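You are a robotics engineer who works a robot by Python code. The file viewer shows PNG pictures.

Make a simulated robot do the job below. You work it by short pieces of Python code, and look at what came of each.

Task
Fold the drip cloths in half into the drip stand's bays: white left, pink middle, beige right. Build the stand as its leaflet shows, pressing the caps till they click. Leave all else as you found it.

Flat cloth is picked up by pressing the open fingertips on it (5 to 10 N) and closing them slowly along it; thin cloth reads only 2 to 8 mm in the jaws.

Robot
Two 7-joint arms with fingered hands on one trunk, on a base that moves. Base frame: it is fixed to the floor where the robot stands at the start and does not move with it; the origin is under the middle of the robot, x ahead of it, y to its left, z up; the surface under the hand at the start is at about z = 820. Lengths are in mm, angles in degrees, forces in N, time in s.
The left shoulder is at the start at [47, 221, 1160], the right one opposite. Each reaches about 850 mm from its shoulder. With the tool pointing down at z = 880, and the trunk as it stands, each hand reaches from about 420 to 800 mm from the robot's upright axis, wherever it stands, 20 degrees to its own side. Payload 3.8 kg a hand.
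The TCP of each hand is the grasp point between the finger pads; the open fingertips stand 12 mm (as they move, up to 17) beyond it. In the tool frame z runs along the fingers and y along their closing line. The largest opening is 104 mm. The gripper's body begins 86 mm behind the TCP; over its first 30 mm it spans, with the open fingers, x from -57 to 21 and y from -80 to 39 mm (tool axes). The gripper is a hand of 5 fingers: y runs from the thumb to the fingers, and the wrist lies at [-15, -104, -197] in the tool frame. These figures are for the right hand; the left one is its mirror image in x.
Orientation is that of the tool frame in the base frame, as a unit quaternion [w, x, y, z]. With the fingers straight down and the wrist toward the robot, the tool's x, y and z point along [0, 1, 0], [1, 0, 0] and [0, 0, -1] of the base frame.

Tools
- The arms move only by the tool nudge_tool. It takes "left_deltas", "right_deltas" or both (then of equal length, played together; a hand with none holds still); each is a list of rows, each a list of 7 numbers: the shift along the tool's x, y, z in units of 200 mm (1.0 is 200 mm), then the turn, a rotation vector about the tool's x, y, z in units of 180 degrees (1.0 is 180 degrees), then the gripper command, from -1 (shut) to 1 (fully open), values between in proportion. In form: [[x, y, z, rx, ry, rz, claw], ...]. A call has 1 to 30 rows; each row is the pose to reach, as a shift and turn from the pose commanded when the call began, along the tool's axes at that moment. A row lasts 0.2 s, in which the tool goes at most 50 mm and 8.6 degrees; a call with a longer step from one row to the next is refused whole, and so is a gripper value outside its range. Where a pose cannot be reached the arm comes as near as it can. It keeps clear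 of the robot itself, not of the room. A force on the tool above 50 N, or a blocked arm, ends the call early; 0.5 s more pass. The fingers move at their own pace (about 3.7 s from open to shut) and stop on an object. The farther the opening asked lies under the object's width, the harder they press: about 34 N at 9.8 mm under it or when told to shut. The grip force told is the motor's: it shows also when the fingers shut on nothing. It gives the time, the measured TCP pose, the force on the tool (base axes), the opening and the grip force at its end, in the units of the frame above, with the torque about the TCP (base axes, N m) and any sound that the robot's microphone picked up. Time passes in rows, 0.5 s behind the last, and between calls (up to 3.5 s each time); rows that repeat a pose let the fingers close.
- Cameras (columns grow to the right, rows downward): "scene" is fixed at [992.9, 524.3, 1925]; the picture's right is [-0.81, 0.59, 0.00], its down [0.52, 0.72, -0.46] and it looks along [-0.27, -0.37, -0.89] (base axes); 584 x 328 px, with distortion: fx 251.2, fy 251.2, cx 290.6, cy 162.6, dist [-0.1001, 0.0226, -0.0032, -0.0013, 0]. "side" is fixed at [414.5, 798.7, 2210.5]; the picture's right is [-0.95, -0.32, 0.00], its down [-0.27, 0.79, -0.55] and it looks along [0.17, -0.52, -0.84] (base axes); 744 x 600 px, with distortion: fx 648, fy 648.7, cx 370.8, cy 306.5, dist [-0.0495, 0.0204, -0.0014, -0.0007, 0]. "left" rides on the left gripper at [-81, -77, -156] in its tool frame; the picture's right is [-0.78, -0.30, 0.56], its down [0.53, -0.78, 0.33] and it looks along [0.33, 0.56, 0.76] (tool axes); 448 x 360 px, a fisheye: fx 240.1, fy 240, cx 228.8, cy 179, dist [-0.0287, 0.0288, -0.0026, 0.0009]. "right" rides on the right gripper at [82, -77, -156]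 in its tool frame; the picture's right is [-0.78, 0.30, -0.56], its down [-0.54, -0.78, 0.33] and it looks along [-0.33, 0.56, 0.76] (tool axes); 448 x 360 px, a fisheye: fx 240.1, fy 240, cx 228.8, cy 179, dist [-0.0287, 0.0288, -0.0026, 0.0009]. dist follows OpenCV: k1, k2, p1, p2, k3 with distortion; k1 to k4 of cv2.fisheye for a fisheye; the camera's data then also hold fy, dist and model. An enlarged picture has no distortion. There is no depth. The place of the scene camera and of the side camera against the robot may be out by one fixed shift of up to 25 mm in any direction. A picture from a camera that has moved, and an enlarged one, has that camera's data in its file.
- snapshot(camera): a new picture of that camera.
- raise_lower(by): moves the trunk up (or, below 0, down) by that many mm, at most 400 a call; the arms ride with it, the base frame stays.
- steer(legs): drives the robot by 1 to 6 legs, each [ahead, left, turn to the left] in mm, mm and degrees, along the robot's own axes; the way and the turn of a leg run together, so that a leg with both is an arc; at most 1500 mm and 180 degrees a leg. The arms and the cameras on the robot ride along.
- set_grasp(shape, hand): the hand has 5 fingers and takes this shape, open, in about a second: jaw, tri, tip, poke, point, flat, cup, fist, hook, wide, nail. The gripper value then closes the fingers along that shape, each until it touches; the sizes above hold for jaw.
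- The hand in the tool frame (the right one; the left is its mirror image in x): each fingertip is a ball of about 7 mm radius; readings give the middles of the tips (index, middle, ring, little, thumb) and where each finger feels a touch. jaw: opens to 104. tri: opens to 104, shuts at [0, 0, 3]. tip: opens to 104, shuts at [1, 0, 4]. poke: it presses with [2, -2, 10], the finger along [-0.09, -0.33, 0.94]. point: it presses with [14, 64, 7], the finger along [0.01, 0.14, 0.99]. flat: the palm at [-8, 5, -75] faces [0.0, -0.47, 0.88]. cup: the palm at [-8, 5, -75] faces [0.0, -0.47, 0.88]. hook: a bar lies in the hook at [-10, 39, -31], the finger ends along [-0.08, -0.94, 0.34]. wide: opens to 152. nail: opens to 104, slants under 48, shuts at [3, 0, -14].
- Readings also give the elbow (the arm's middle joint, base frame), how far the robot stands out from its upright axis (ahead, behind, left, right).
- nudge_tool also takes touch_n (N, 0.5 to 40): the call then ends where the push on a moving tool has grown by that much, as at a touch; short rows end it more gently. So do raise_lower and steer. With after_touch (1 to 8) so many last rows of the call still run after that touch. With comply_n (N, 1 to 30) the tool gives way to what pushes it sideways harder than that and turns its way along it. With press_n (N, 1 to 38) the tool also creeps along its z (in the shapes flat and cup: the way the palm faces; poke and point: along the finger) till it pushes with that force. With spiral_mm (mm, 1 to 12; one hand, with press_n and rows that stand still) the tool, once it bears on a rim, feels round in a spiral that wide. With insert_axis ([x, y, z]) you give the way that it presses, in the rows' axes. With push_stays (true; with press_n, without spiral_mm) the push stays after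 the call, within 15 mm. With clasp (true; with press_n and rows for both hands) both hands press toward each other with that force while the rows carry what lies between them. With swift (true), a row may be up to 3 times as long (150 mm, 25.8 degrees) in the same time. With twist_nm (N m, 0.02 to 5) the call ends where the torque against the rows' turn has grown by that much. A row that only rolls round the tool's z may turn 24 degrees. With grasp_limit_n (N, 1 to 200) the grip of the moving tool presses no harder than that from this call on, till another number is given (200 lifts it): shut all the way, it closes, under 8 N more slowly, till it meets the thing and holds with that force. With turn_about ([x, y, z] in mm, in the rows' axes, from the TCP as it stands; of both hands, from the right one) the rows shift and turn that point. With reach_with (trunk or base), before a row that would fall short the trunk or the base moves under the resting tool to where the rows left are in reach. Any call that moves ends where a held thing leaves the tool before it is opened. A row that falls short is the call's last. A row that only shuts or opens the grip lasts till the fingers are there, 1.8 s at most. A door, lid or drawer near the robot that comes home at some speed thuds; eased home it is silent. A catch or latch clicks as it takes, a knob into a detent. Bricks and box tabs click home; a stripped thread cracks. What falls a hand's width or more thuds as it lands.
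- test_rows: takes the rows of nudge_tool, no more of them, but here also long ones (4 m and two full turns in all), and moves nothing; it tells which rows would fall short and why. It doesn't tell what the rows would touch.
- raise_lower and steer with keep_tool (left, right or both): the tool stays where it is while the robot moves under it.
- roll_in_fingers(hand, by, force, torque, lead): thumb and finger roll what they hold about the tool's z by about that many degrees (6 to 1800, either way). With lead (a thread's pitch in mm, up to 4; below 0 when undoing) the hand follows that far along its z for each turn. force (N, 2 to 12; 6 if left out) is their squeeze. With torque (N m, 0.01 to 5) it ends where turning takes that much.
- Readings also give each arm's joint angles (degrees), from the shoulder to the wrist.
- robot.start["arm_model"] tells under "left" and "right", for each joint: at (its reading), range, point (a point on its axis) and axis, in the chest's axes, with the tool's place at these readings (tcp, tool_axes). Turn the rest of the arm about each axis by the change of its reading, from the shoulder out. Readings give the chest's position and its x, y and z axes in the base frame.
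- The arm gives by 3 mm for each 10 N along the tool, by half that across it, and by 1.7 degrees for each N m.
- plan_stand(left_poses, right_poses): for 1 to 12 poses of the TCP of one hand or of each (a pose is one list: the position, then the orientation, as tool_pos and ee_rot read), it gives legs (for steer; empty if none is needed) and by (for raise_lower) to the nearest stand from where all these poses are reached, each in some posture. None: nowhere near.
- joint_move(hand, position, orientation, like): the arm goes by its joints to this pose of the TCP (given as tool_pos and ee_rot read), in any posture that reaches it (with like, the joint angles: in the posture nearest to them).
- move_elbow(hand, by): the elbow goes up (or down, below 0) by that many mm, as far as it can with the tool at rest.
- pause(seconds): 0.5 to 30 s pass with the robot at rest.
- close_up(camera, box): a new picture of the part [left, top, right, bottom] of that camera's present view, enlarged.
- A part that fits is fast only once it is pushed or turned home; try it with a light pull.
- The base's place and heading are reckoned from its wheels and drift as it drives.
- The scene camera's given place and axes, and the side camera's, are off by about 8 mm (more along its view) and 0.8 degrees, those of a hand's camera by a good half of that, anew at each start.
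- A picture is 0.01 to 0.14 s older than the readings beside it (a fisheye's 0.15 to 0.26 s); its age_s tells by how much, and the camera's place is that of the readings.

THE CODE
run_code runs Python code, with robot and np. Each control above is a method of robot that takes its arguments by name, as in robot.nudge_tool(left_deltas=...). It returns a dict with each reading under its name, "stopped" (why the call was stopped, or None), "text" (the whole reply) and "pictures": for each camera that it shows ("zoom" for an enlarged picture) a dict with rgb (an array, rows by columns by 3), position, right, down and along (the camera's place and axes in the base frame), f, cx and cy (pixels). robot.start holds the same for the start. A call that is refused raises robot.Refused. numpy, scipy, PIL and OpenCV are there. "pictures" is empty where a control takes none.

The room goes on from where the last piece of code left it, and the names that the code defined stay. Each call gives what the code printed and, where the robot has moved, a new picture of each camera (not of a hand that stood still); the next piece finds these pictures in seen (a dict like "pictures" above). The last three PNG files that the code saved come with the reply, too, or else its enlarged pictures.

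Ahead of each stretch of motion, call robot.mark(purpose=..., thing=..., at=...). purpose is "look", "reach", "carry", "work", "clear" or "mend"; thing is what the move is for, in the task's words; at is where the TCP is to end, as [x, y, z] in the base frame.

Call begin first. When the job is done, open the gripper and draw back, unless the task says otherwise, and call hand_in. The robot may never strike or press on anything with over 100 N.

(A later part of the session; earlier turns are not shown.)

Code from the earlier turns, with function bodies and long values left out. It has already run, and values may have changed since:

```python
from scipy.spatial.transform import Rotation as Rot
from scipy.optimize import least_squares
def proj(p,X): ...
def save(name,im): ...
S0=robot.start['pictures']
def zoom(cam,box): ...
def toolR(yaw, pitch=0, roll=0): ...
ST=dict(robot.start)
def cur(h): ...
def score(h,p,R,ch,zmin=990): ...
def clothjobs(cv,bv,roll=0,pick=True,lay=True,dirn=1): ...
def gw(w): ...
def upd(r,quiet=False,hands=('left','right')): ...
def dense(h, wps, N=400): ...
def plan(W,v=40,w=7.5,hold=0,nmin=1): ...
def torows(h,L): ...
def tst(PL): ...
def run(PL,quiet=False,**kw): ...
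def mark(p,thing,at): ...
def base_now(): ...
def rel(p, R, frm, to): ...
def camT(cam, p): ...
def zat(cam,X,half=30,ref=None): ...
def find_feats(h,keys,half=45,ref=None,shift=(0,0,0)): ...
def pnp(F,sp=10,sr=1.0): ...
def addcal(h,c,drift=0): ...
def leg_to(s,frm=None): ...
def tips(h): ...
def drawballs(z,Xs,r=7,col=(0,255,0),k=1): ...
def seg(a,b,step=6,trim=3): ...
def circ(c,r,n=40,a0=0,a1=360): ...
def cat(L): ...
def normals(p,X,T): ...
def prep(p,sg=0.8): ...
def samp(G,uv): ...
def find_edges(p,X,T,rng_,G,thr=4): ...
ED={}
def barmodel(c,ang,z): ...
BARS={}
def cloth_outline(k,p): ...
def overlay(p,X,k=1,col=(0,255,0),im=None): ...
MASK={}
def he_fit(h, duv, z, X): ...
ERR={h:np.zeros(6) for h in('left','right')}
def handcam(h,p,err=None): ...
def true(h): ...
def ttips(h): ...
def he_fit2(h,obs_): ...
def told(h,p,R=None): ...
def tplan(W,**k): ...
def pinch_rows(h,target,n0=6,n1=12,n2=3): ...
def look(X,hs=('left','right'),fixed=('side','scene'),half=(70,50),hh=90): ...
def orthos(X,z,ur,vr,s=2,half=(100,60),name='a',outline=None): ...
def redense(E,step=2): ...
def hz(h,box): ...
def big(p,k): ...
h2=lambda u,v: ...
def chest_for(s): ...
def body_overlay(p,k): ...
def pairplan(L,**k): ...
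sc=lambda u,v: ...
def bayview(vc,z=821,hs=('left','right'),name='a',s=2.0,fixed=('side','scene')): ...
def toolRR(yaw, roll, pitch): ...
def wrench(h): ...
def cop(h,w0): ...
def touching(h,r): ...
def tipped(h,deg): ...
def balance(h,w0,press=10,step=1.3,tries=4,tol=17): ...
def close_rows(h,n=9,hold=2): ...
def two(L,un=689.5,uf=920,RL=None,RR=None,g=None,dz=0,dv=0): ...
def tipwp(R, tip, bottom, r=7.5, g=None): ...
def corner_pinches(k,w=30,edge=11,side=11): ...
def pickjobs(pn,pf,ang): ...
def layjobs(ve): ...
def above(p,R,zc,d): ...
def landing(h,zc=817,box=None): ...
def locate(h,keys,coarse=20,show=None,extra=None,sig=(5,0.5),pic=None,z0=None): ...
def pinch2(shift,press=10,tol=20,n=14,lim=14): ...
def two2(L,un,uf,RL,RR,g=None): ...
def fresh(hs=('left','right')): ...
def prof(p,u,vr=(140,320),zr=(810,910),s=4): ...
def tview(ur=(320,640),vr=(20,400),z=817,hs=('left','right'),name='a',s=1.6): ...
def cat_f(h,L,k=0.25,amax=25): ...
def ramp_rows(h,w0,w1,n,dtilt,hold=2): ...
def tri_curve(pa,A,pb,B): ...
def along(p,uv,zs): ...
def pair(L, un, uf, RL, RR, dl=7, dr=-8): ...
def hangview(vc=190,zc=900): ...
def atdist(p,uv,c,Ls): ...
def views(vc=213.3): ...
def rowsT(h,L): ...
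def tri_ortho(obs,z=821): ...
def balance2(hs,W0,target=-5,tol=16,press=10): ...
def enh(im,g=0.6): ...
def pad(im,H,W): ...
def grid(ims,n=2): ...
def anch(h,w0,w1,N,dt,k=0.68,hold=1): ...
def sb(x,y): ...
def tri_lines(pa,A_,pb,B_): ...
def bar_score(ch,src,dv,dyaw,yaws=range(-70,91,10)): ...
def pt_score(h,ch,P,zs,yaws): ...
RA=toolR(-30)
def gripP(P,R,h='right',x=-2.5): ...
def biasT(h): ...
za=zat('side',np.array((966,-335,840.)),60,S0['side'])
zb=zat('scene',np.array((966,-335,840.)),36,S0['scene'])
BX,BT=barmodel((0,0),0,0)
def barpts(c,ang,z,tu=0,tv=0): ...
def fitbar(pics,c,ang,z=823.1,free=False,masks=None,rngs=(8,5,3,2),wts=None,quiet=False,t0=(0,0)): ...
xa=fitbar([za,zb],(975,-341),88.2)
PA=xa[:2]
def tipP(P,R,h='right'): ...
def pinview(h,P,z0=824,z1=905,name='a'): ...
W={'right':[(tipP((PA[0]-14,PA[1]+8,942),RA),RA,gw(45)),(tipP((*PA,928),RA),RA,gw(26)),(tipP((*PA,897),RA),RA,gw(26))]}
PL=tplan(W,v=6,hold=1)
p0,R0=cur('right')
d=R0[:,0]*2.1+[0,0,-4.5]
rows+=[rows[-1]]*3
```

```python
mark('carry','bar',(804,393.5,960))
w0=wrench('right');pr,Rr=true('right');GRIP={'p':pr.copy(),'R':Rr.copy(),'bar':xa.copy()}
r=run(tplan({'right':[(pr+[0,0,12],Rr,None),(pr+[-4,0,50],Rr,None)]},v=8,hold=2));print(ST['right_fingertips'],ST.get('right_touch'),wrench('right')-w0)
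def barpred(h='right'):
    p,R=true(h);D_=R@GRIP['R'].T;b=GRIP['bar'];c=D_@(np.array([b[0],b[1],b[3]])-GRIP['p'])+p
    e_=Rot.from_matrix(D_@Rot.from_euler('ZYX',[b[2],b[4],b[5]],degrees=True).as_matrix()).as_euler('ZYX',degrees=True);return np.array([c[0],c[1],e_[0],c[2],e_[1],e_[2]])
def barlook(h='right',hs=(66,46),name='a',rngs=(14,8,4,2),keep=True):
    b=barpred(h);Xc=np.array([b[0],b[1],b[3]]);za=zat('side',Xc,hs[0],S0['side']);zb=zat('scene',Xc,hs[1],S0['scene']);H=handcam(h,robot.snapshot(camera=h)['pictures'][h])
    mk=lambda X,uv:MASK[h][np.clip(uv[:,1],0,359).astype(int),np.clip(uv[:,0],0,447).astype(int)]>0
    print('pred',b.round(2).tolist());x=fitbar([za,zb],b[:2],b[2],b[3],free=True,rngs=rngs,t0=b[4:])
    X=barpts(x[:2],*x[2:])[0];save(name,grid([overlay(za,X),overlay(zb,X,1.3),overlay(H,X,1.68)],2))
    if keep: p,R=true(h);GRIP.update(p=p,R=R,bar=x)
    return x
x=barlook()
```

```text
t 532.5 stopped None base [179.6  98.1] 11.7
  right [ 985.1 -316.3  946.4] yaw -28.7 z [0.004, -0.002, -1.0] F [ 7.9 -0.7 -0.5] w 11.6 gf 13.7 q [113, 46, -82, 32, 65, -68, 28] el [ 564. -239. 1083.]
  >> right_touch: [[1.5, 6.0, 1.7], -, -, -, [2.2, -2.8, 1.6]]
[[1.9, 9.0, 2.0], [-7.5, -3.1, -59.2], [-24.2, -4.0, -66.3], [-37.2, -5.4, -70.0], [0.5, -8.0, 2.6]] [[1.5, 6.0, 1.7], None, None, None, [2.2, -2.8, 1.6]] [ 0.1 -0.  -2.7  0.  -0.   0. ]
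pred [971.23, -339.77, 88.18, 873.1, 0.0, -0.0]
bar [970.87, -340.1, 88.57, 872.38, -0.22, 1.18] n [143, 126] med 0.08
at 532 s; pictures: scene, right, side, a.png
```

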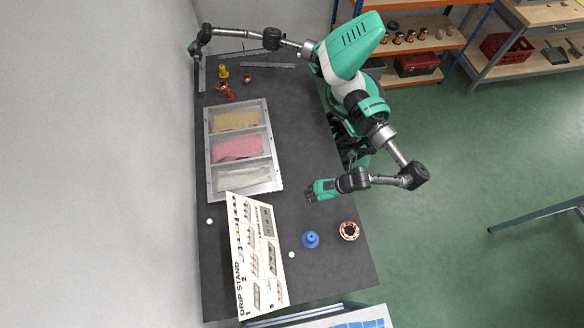

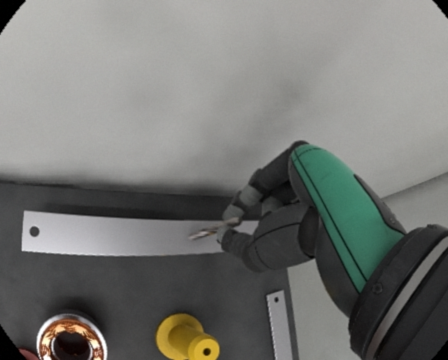

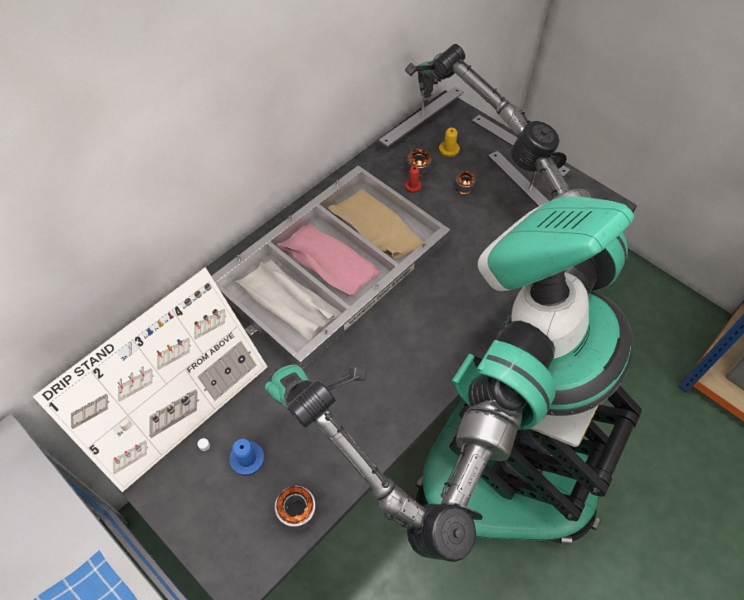

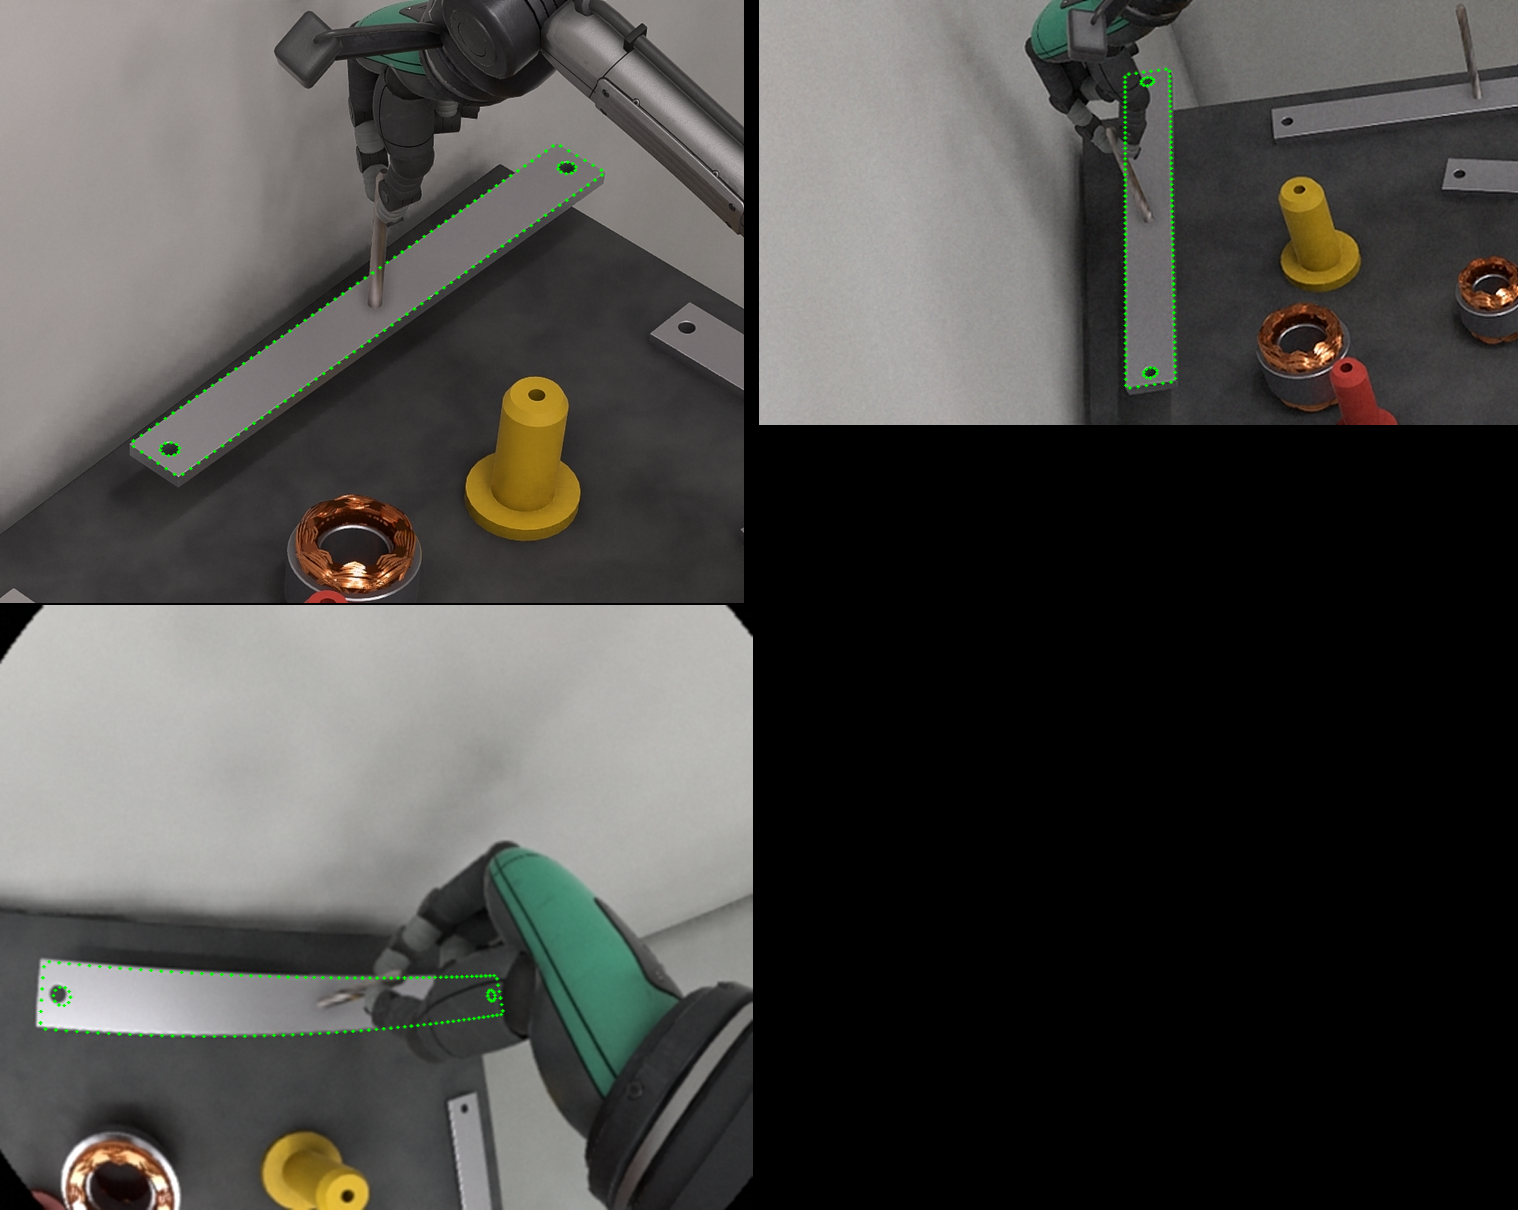

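```python
S1=(199.5,208,5.0);bn=base_now()
pe,Re=rel((804,393.5,1000),toolR(61.4),(198,200,4.1),(176,90,10.8));print(pe,np.degrees(np.arctan2(Re[1,1],Re[0,1])))
W={'right':[((950,-325,1000),RA,None),((900,-240,1008),toolR(-12),None),((835,-60,1008),toolR(22),None),((785,170,1003),toolR(52),None),((pe[0]+2,pe[1]-25,1000),Re,None)]}
PL=tplan(W,v=30,w=4.5,hold=1);print(len(PL['right']));ok=tst(PL)
if ok:
    r=run(PL);print(ST['right_fingertips'],biasT('right'))
    x=barlook(hs=(75,50),rngs=(20,12,6,3,2))
```

```text
[ 755.3  352.9 1000. ] 68.1
29
test 29 rows: every row is in reach
t 538.7 stopped None base [179.6  98.1] 11.7
  right [ 772.4  351.4 1003.5] yaw 69.2 z [-0.0, 0.002, -1.0] F [ 1.6 -0.3 -2.5] w 10.8 gf 13.8 q [116, 2, -78, 52, 95, -69, -5] el [ 584.  -22. 1109.]
  >> right_touch: [[2.4, 5.8, 2.0], -, -, -, [2.0, -2.4, 1.6]]
[[1.4, 8.9, 2.2], [-7.5, -3.1, -59.2], [-24.2, -4.0, -66.3], [-37.2, -5.4, -70.0], [0.5, -8.0, 2.6]] [-1.6  0.3  2.5  0.1  0.2 -0.1]
pred [758.61, 327.56, -173.48, 929.48, -0.27, 1.22]
bar [757.78, 333.08, -178.73, 934.34, -0.44, 2.11] n [93, 112] med 0.4
at 539 s; pictures: scene, right, side, a.png
```

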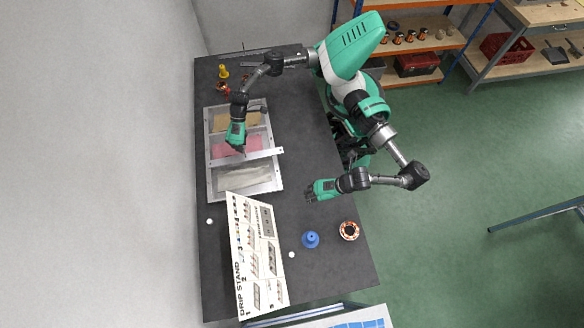

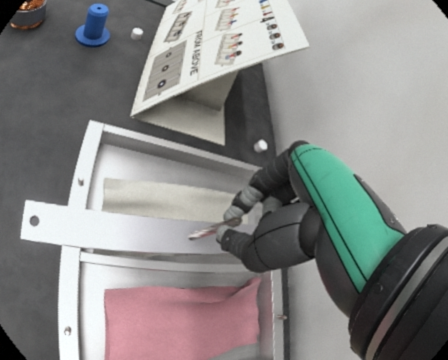

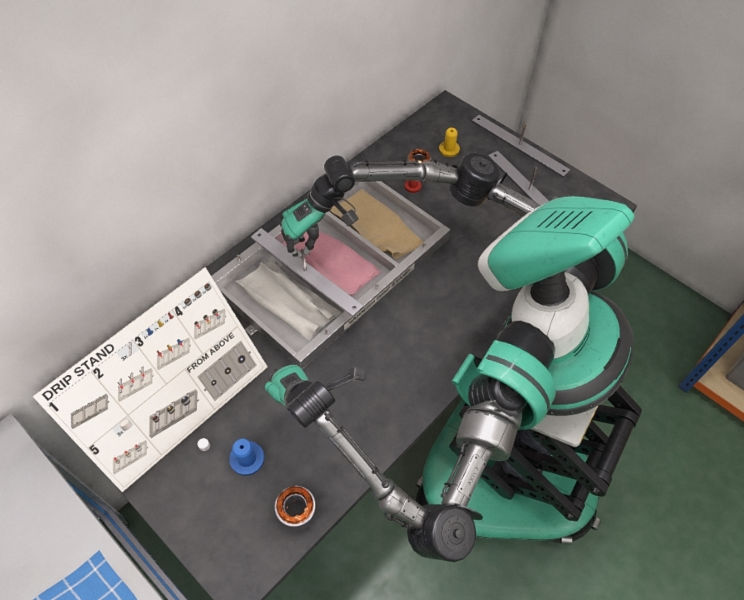

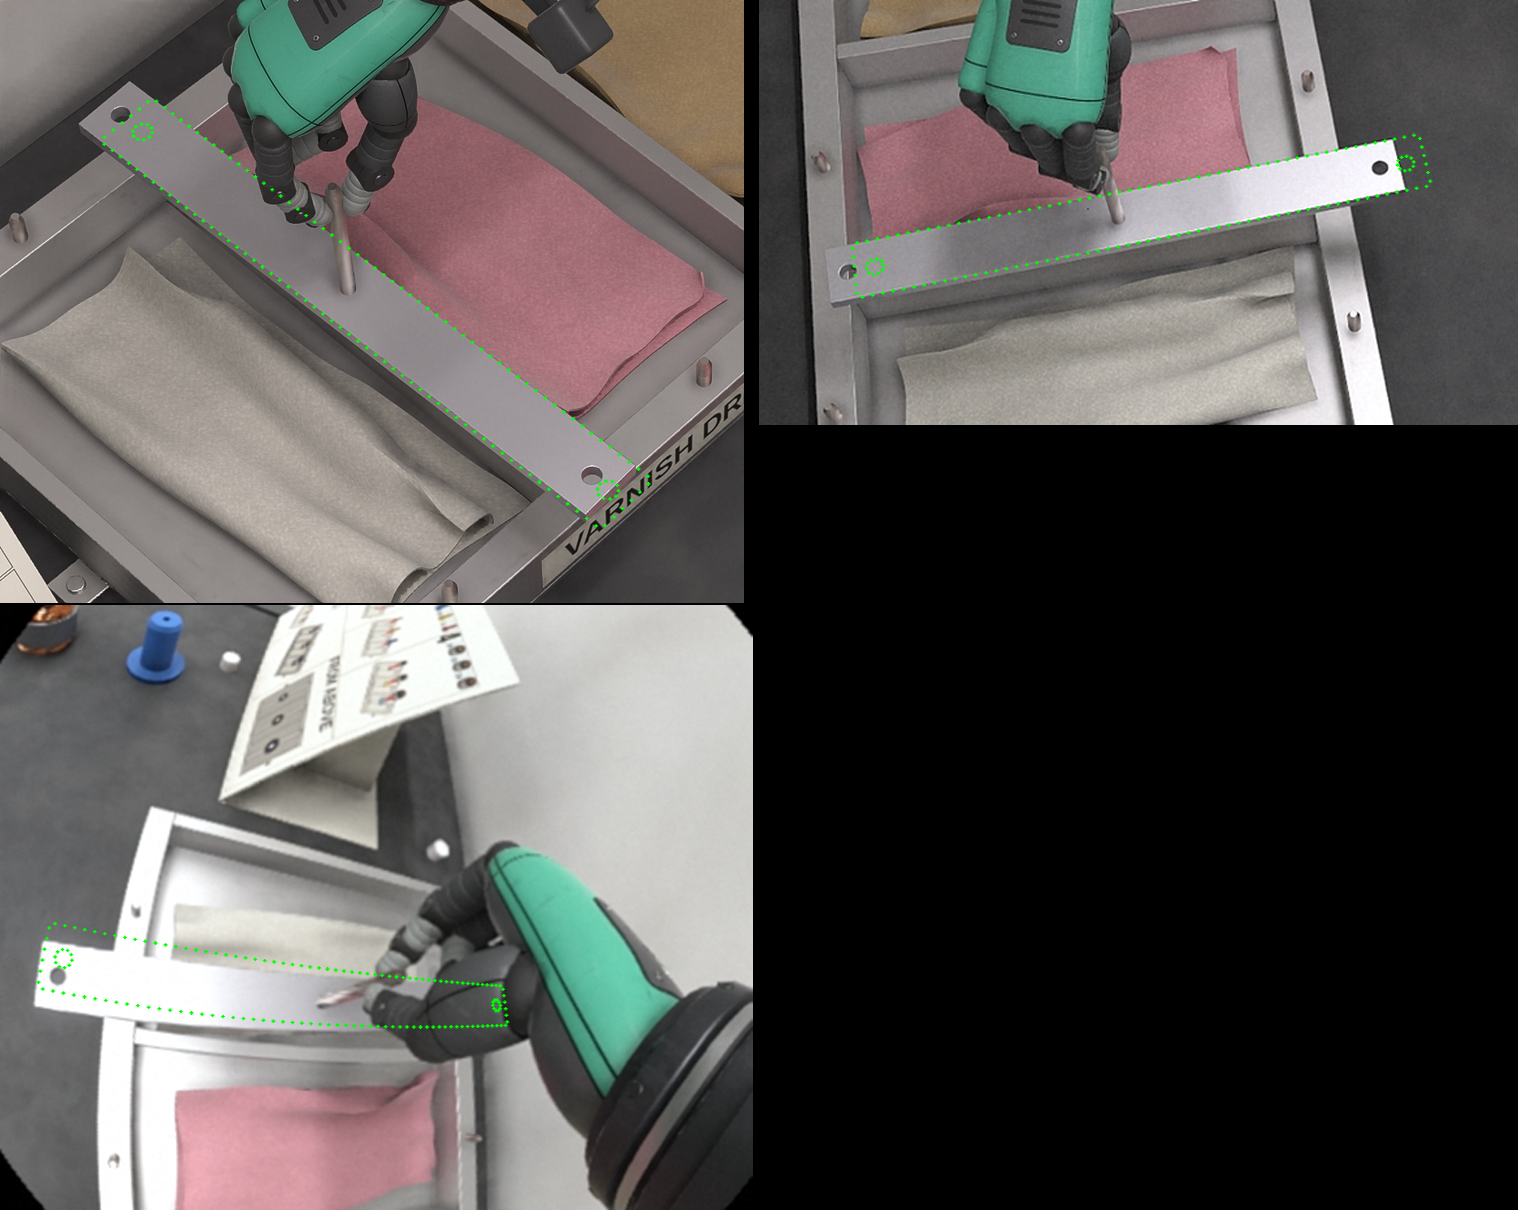

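```python
ERRP={'left':np.array([908.,284,835]),'right':np.array([988.,-319,901])}
def errat(h,pt):
    d=np.asarray(pt,float)-ERRP[h];a=np.radians(ERR[h][5]);return ERR[h][:3]+np.array([-a*d[1],a*d[0],0])
def rebase():
    for h in ERRP:
        p=cur(h)[0];ERR[h]=np.r_[errat(h,p),ERR[h][3:]];ERRP[h]=p.copy()
_upd0=upd
def upd(r,quiet=False,hands=('left','right')):
    r=_upd0(r,quiet,hands);rebase();return r
def told(h,p,R=None):
    return (None if p is None else np.asarray(p,float)-errat(h,np.asarray(p,float)-ERR[h][:3])),(None if R is None else Rot.from_rotvec(-np.radians(ERR[h][3:])).as_matrix()@R)
rebase();print(ERR)
def coarsebar(pics,b,ru=12,ra=8):
    best=None
    for da in np.arange(-ra,ra+.1,1.0):
        for du in np.arange(-ru,ru+.1,2):
            for dv in np.arange(-ru,ru+.1,2):
                X,T=barpts((b[0]+du,b[1]+dv),b[2]+da,b[3],b[4],b[5]);s=0;w=np.where(np.abs(BX[:,1])>17.5,1,3.)
                for p in pics:
                    uv,nn=normals(p,X,T);G=prep(p,2.0);s+=(w*np.minimum(np.sqrt(((samp(G,uv+2*nn)-samp(G,uv-2*nn))**2).mean(1)),14)).sum()
                if best is None or s>best[0]: best=(s,du,dv,da)
    return b+[best[1],best[2],best[3],0,0,0]
def barlook(h='right',hs=(72,48),name='a',rngs=(6,4,3,2),keep=True,ru=8,ra=6):
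    b=barpred(h);Xc=np.array([b[0],b[1],b[3]]);za=zat('side',Xc,hs[0],S0['side']);zb=zat('scene',Xc,hs[1],S0['scene']);H=handcam(h,robot.snapshot(camera=h)['pictures'][h])
    print('pred',b.round(2).tolist())
    if ru: b=coarsebar([za,zb],b,ru,ra)
    x=fitbar([za,zb],b[:2],b[2],b[3],free=True,rngs=rngs,t0=b[4:])
    X=barpts(x[:2],*x[2:])[0]
    if name: save(name,grid([overlay(za,X),overlay(zb,X,1.3),overlay(H,X,1.68)],2))
    if keep: p,R=true(h);GRIP.update(p=p,R=R,bar=x)
    return x
GRIP.update(p=true('right')[0],R=true('right')[1],bar=x+[14,0,0,-4,0,0])
lg=leg_to(S1);print(lg)
r=robot.steer(legs=[lg]);upd(r)
im1=locate('right',['tray','table','leaf'],9,extra=lambda X,uv:~((uv[:,1]>185)&(uv[:,1]<265)));im2=locate('left',['tray','table','leaf'],12);save('b',grid([im1,im2]))
x=barlook()
```

```text
{'left': array([  2. , -13.9,  -0.7,  -0. ,   0.1,  -0.6]), 'right': array([  0.3, -19. ,  -2. ,   0.1,   0. ,  -1.2])}
[35.73394307037359, 105.90734064857125, -6.73]
t 540.5 stopped None base [203.7 207.4] 5.4
  left [ 578.5  674.6 1013.1] yaw -20.9 z [-0.004, 0.001, -1.0] F [0.2 0.3 0.5] w 73.7 gf 0.1 q [128, 102, -81, 111, 107, -85, -13] el [ 204.  722. 1040.]
  right [ 818.2  389.6 1003.5] yaw 62.6 z [-0.0, -0.002, -1.0] F [ 1.1  0.3 -1.9] w 10.6 gf 14.2 q [116, 2, -78, 52, 95, -69, -6] el [ 588.   42. 1110.]
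  >> right_touch: [[2.1, 5.1, 2.4], -, -, -, [1.1, -3.4, 2.6]]
right err [  2.5 -20.8  -1.9] [0.28, 0.24, -1.21] pts 314 / 321 med px 0.22 true [ 820.7  368.8 1001.6]
left err [  2.6 -12.8  -3. ] [-0.56, -0.2, -0.86] pts 457 / 524 med px 0.19 true [ 581.1  661.8 1010.1]
pred [819.61, 369.53, 174.6, 930.48, -0.67, 2.13]
bar [818.57, 366.75, 180.24, 929.72, 0.26, 0.36] n [126, 129] med 0.28
at 540 s; pictures: scene, right, left, side, b.png, a.png
```

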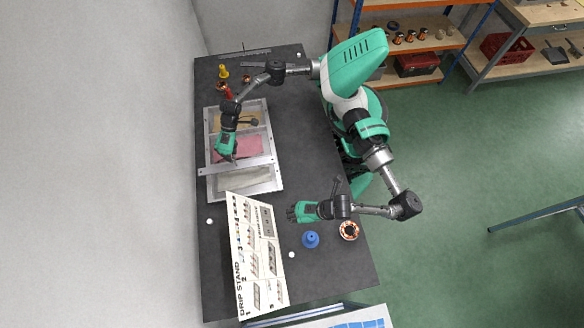

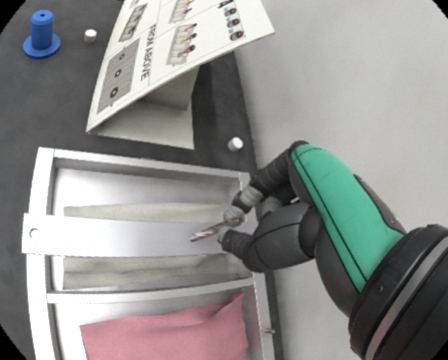

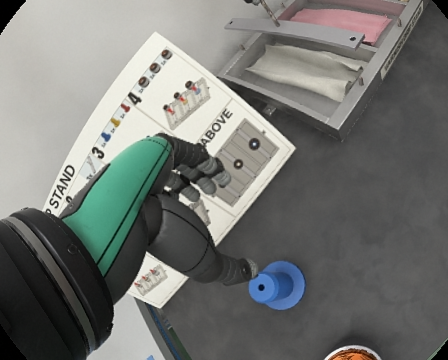

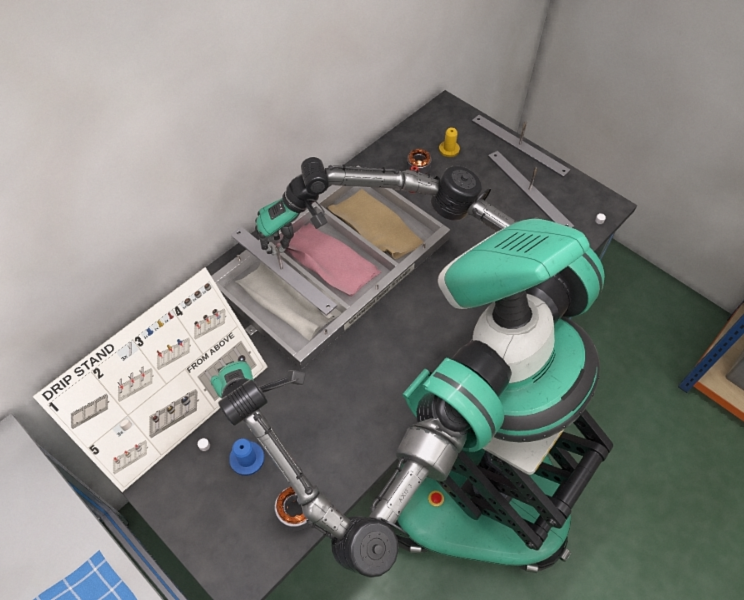

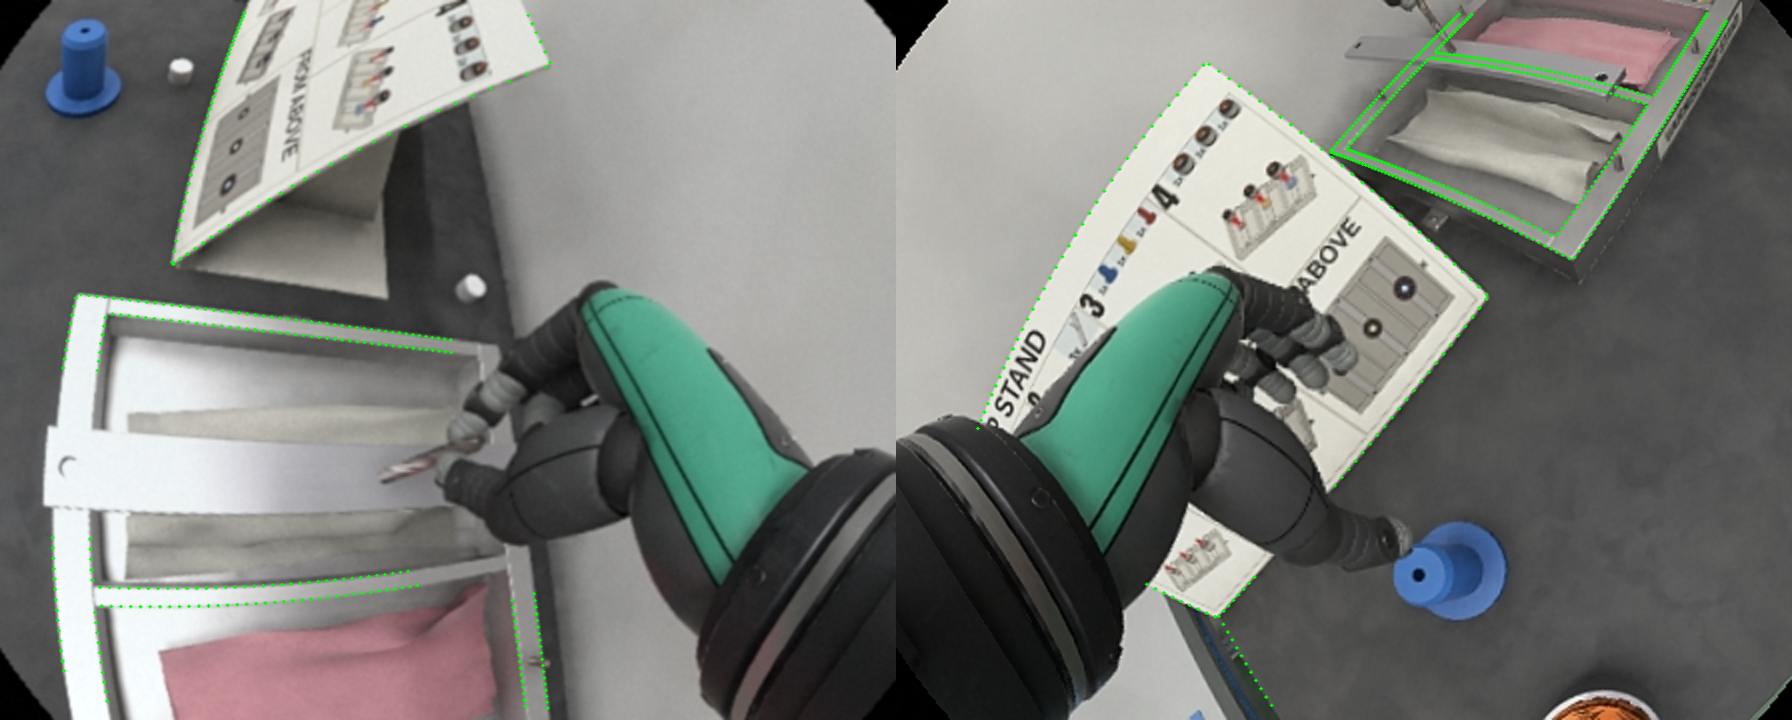

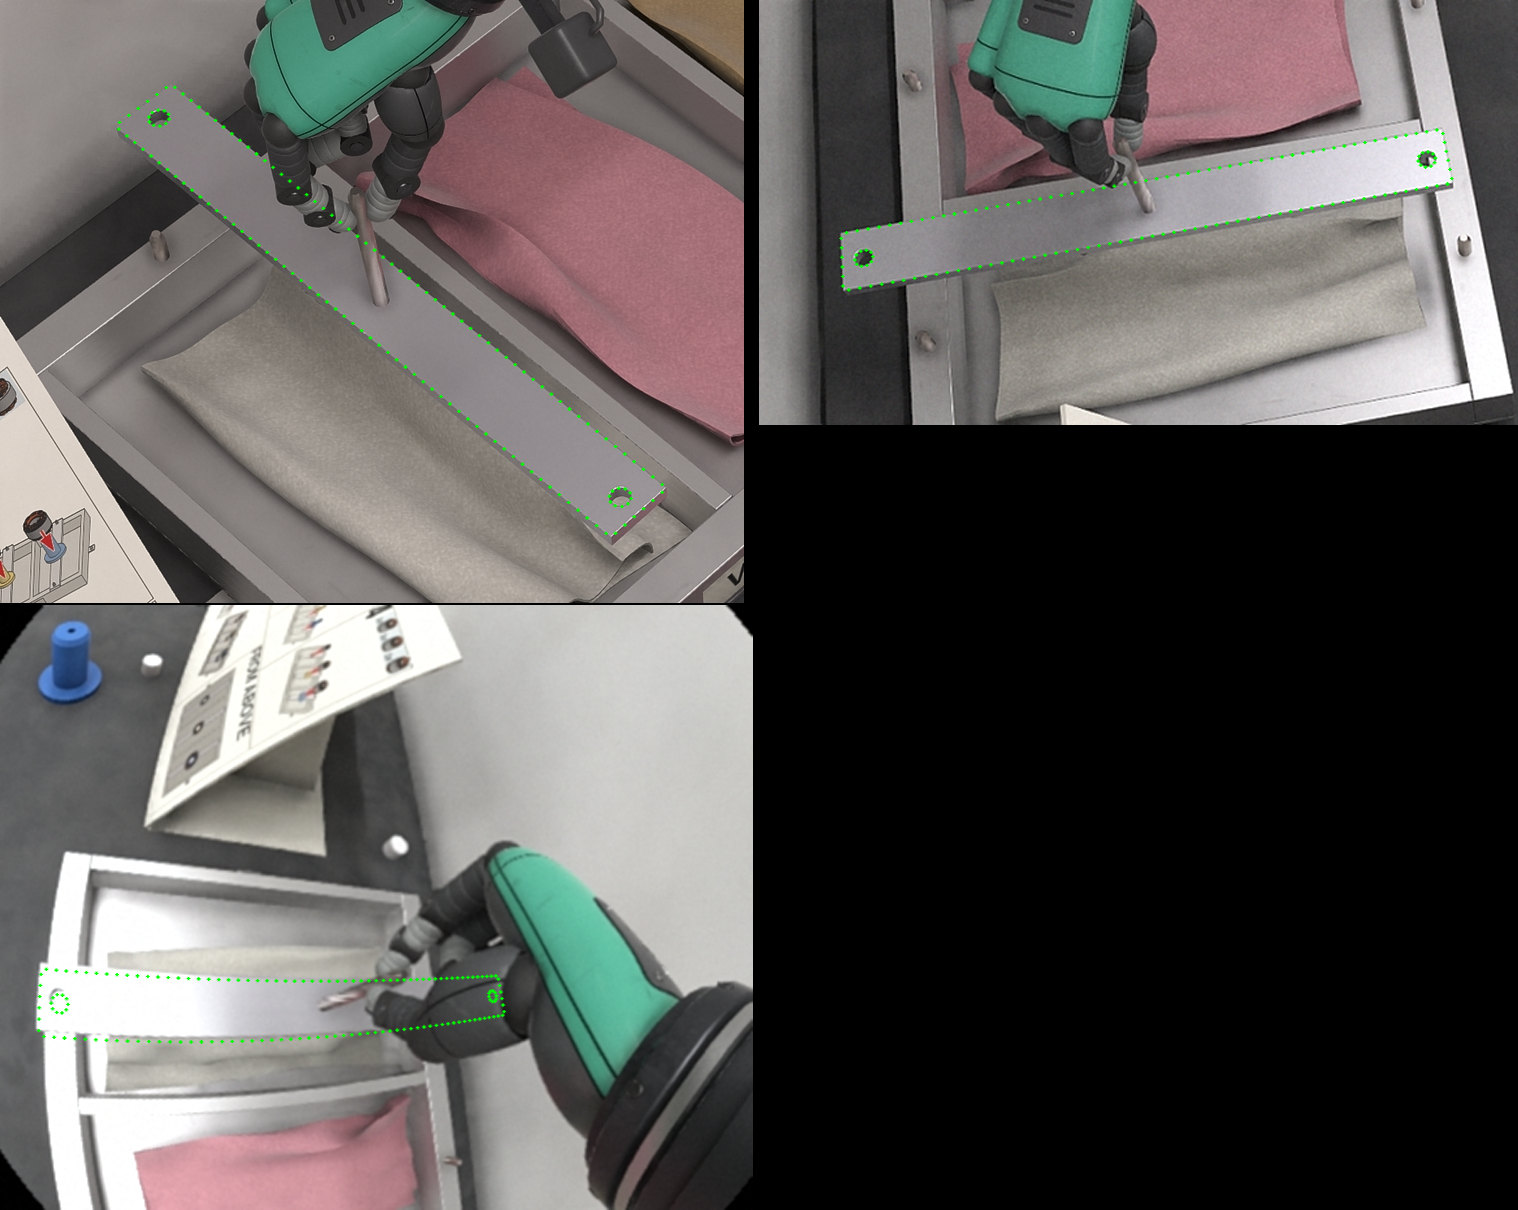

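```python
DV=(393.5,213.3,33.0);ims=[]
for cam,hf in(('side',8),('scene',6)):
    for v_ in DV:
        for u_ in(644,964):
            P_=np.array((u_,v_,868.));z=zat(cam,P_,62 if cam=='side' else 48,S0[cam])
            uv=proj(z,P_)[0];c_=30;k=4
            sub=dict(z);sub['rgb']=z['rgb'][int(uv[1])-c_:int(uv[1])+c_,int(uv[0])-c_:int(uv[0])+c_].copy();sub['cx']=z['cx']-(int(uv[0])-c_);sub['cy']=z['cy']-(int(uv[1])-c_)
            ims.append(overlay(sub,np.vstack([circ((u_,v_,856.6),4,14)[0],circ((u_,v_,876),2.2,8)[0]]),k))
save('a',grid(ims,6))
```

```text
at 540 s; pictures: a.png
```

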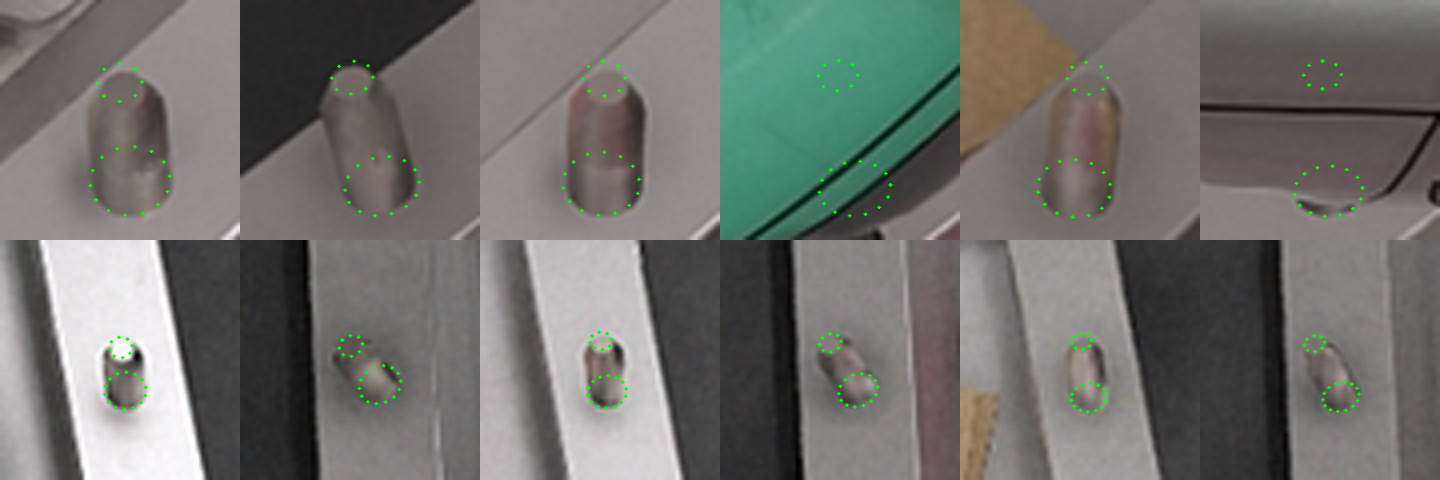

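```python
def barto(c,z,ang=0,h='right'):
    b=barpred(h);p,R=true(h);da=(ang-b[2]+90)%180-90;Rz=Rot.from_euler('z',da,degrees=True).as_matrix()
    return Rz@(p-[b[0],b[1],b[3]])+[c[0],c[1],z],Rz@R
p1,R1=barto((804,393.5),905);p2,R2=barto((804,393.5),888)
r=run(tplan({'right':[(p1,R1,None),(p2,R2,None)]},v=7,w=1,hold=6))
x=barlook(ru=4,ra=3)
```

```text
t 543.8 stopped None base [203.7 207.2] 5.4
  right [803.5 416.9 961.1] yaw 62.6 z [-0.0, -0.002, -1.0] F [ 1.5 -0.3 -2.6] w 9.3 gf 14.0 q [112, 0, -80, 56, 91, -65, -1] el [ 590.   49. 1090.]
  >> right_touch: [[3.0, 5.1, 3.4], -, -, -, [2.1, -2.9, 2.2]]
pred [804.4, 394.39, -179.76, 887.32, 0.26, 0.36]
bar [804.01, 397.1, -178.68, 887.95, 0.67, -1.55] n [135, 143] med 0.26
at 544 s; pictures: scene, right, side, a.png
```

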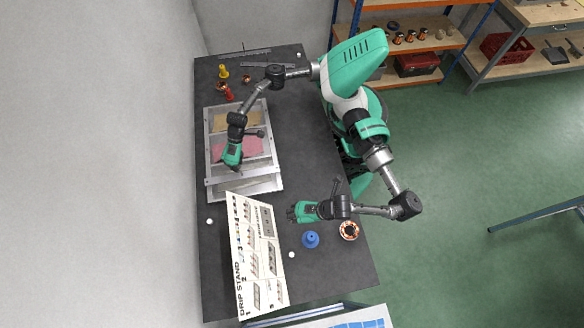

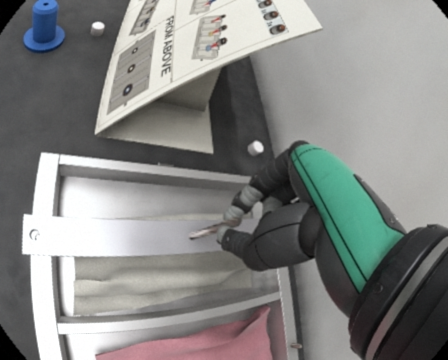

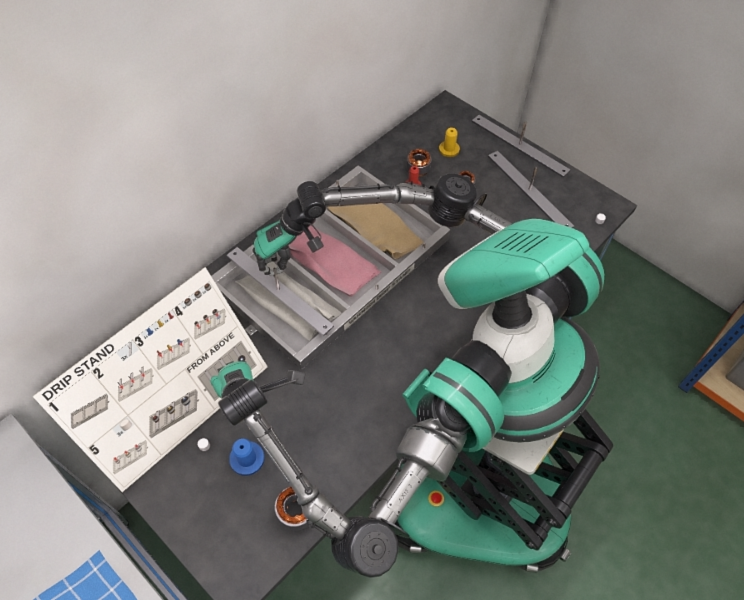

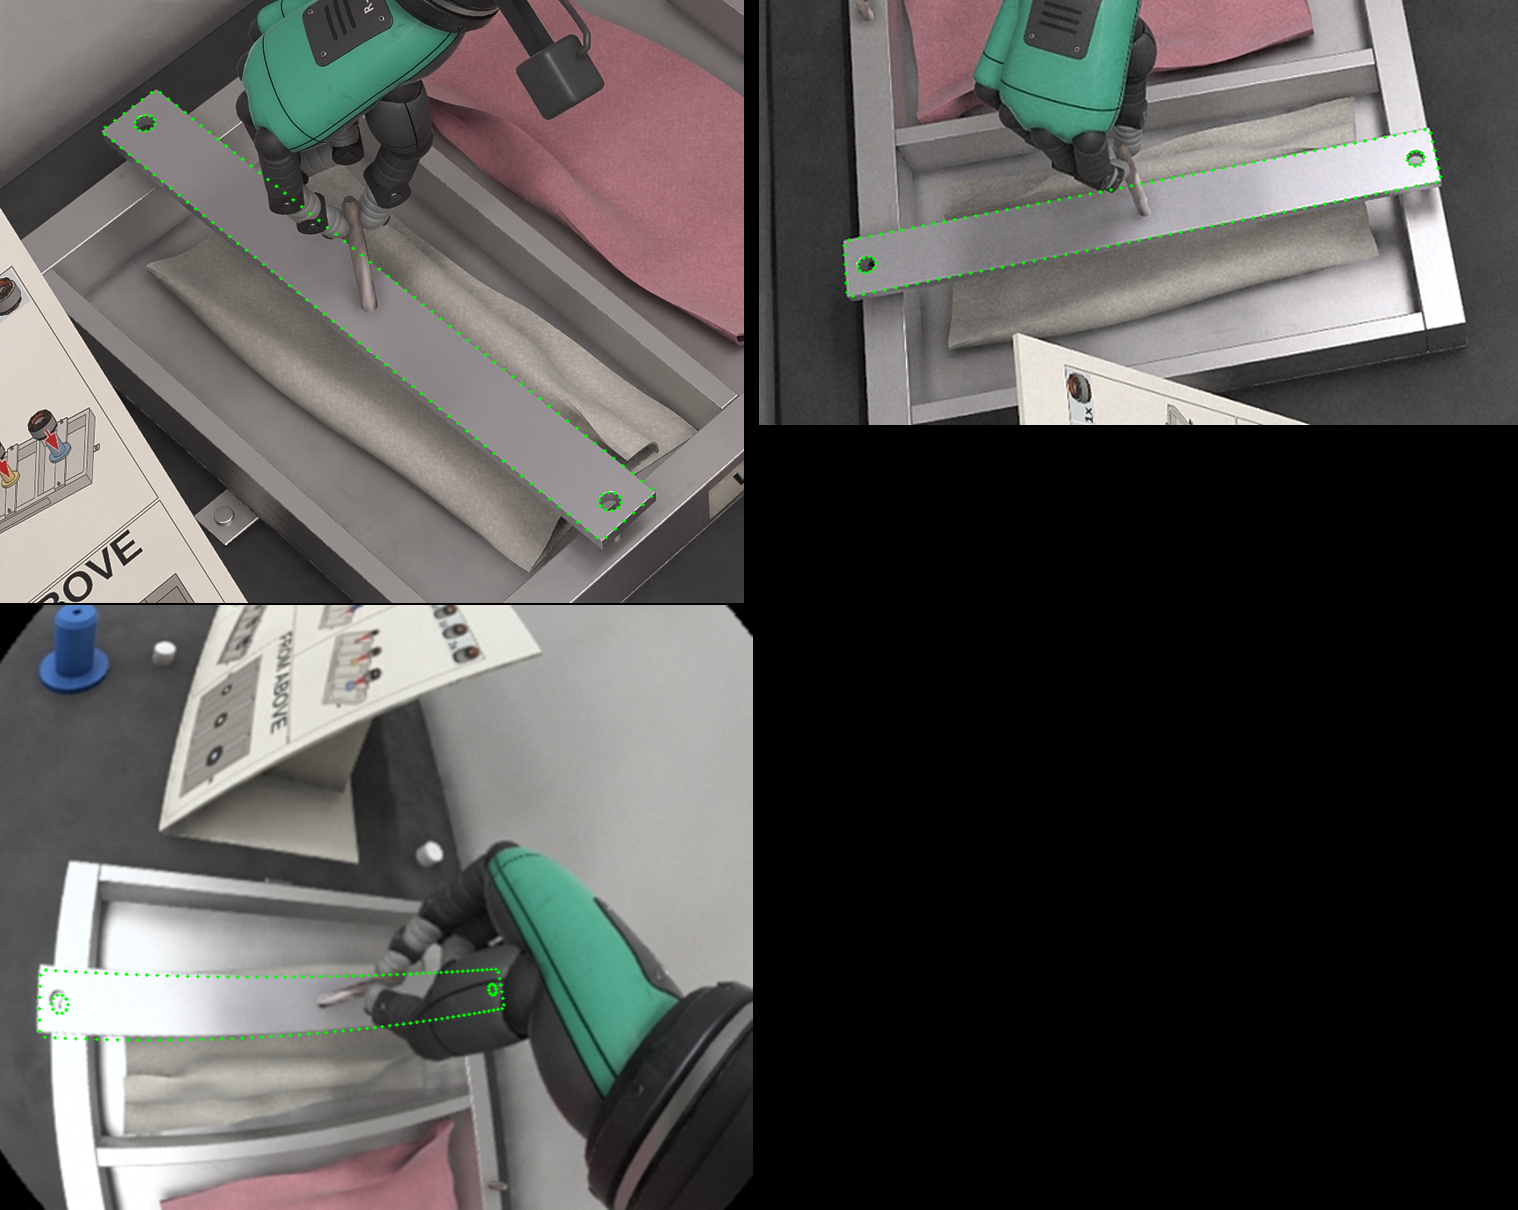

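```python
def barnow(h='right',hs=(72,48),b=None):
    b=barpred(h) if b is None else b;Xc=np.array([b[0],b[1],b[3]]);za=zat('side',Xc,hs[0],S0['side']);zb=zat('scene',Xc,hs[1],S0['scene'])
    x=fitbar([za,zb],b[:2],b[2],b[3],free=True,rngs=(8,5,3,2),t0=b[4:],quiet=True);s=fitbar([za],x[:2],x[2],x[3],rngs=(3,2),t0=x[4:],quiet=True);c=fitbar([zb],x[:2],x[2],x[3],rngs=(3,2),t0=x[4:],quiet=True)
    print(x.round(2).tolist(),'side',s[:3].round(2).tolist(),'scene',c[:3].round(2).tolist());return x
xs=[barnow()]
for i in range(2):
    upd(robot.pause(seconds=0.5),True);xs.append(barnow())
print(ST['time'])
```

```text
[804.01, 397.07, -178.67, 887.92, 0.68, -1.54] side [803.92, 397.13, -178.67] scene [804.17, 396.92, -178.67]
[803.36, 396.89, -178.44, 887.76, 0.09, -1.52] side [803.25, 396.95, -178.43] scene [803.51, 396.74, -178.47]
[803.95, 397.25, -178.47, 887.82, 0.61, -1.81] side [803.91, 397.28, -178.47] scene [804.04, 397.18, -178.46]
544.8
at 545 s; pictures: scene, side, 1195_zoom.png, 1197_zoom.png, 1198_zoom.png
```

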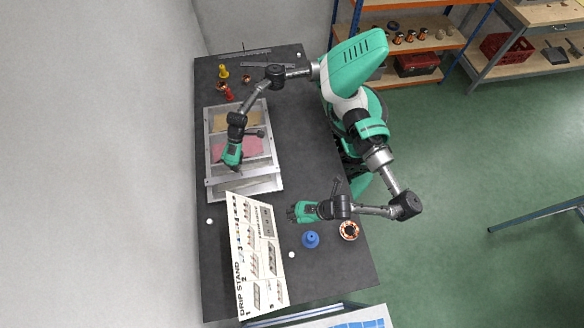

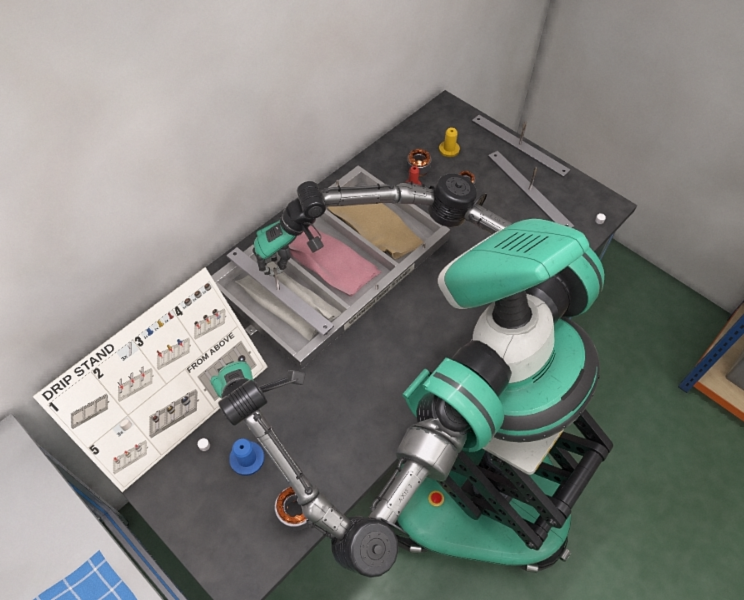

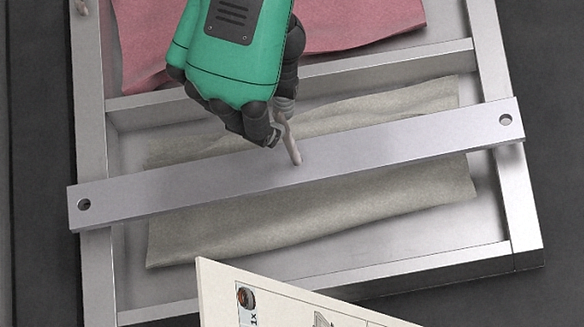

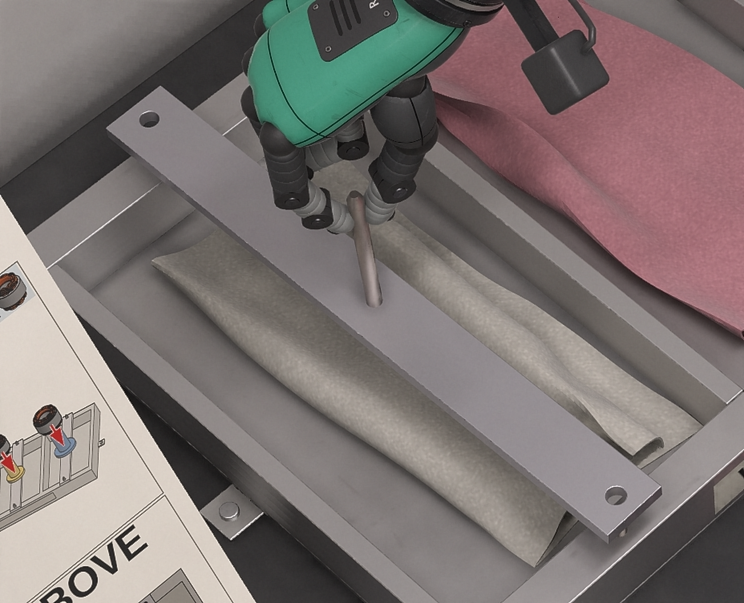

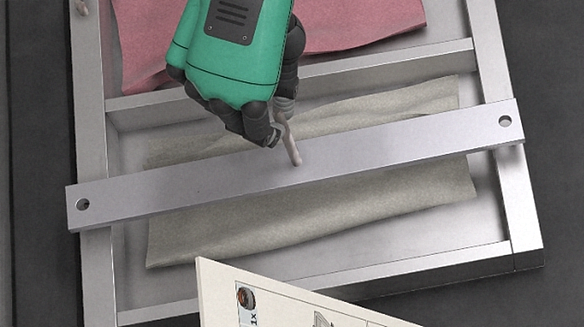

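```python
def setgrip(x,h='right'):
    p,R=true(h);GRIP.update(p=p,R=R,bar=np.array(x))
setgrip(np.mean(xs[1:],0))
p1,R1=barto((804,393.5),886)
r=run(tplan({'right':[(p1,R1,None)]},v=1,w=0.3,hold=4,nmin=6))
x=barnow()
```

```text
t 547.1 stopped None base [203.7 207.2] 5.4
  right [803.9 413.2 959.6] yaw 60.9 z [-0.002, -0.004, -1.0] F [ 1.4 -0.2 -2.6] w 6.8 gf 13.9 q [112, 1, -80, 58, 90, -65, 1] el [ 591.   44. 1090.]
  >> right_touch: [[3.4, 4.9, 3.0], -, -, -, [1.9, -2.6, 3.4]]
[802.8, 392.95, 182.29, 885.21, -0.49, -0.91] side [802.76, 392.97, 182.33] scene [802.88, 392.89, 182.18]
at 547 s; pictures: scene, right, side, 1201_zoom.png, 1202_zoom.png
```

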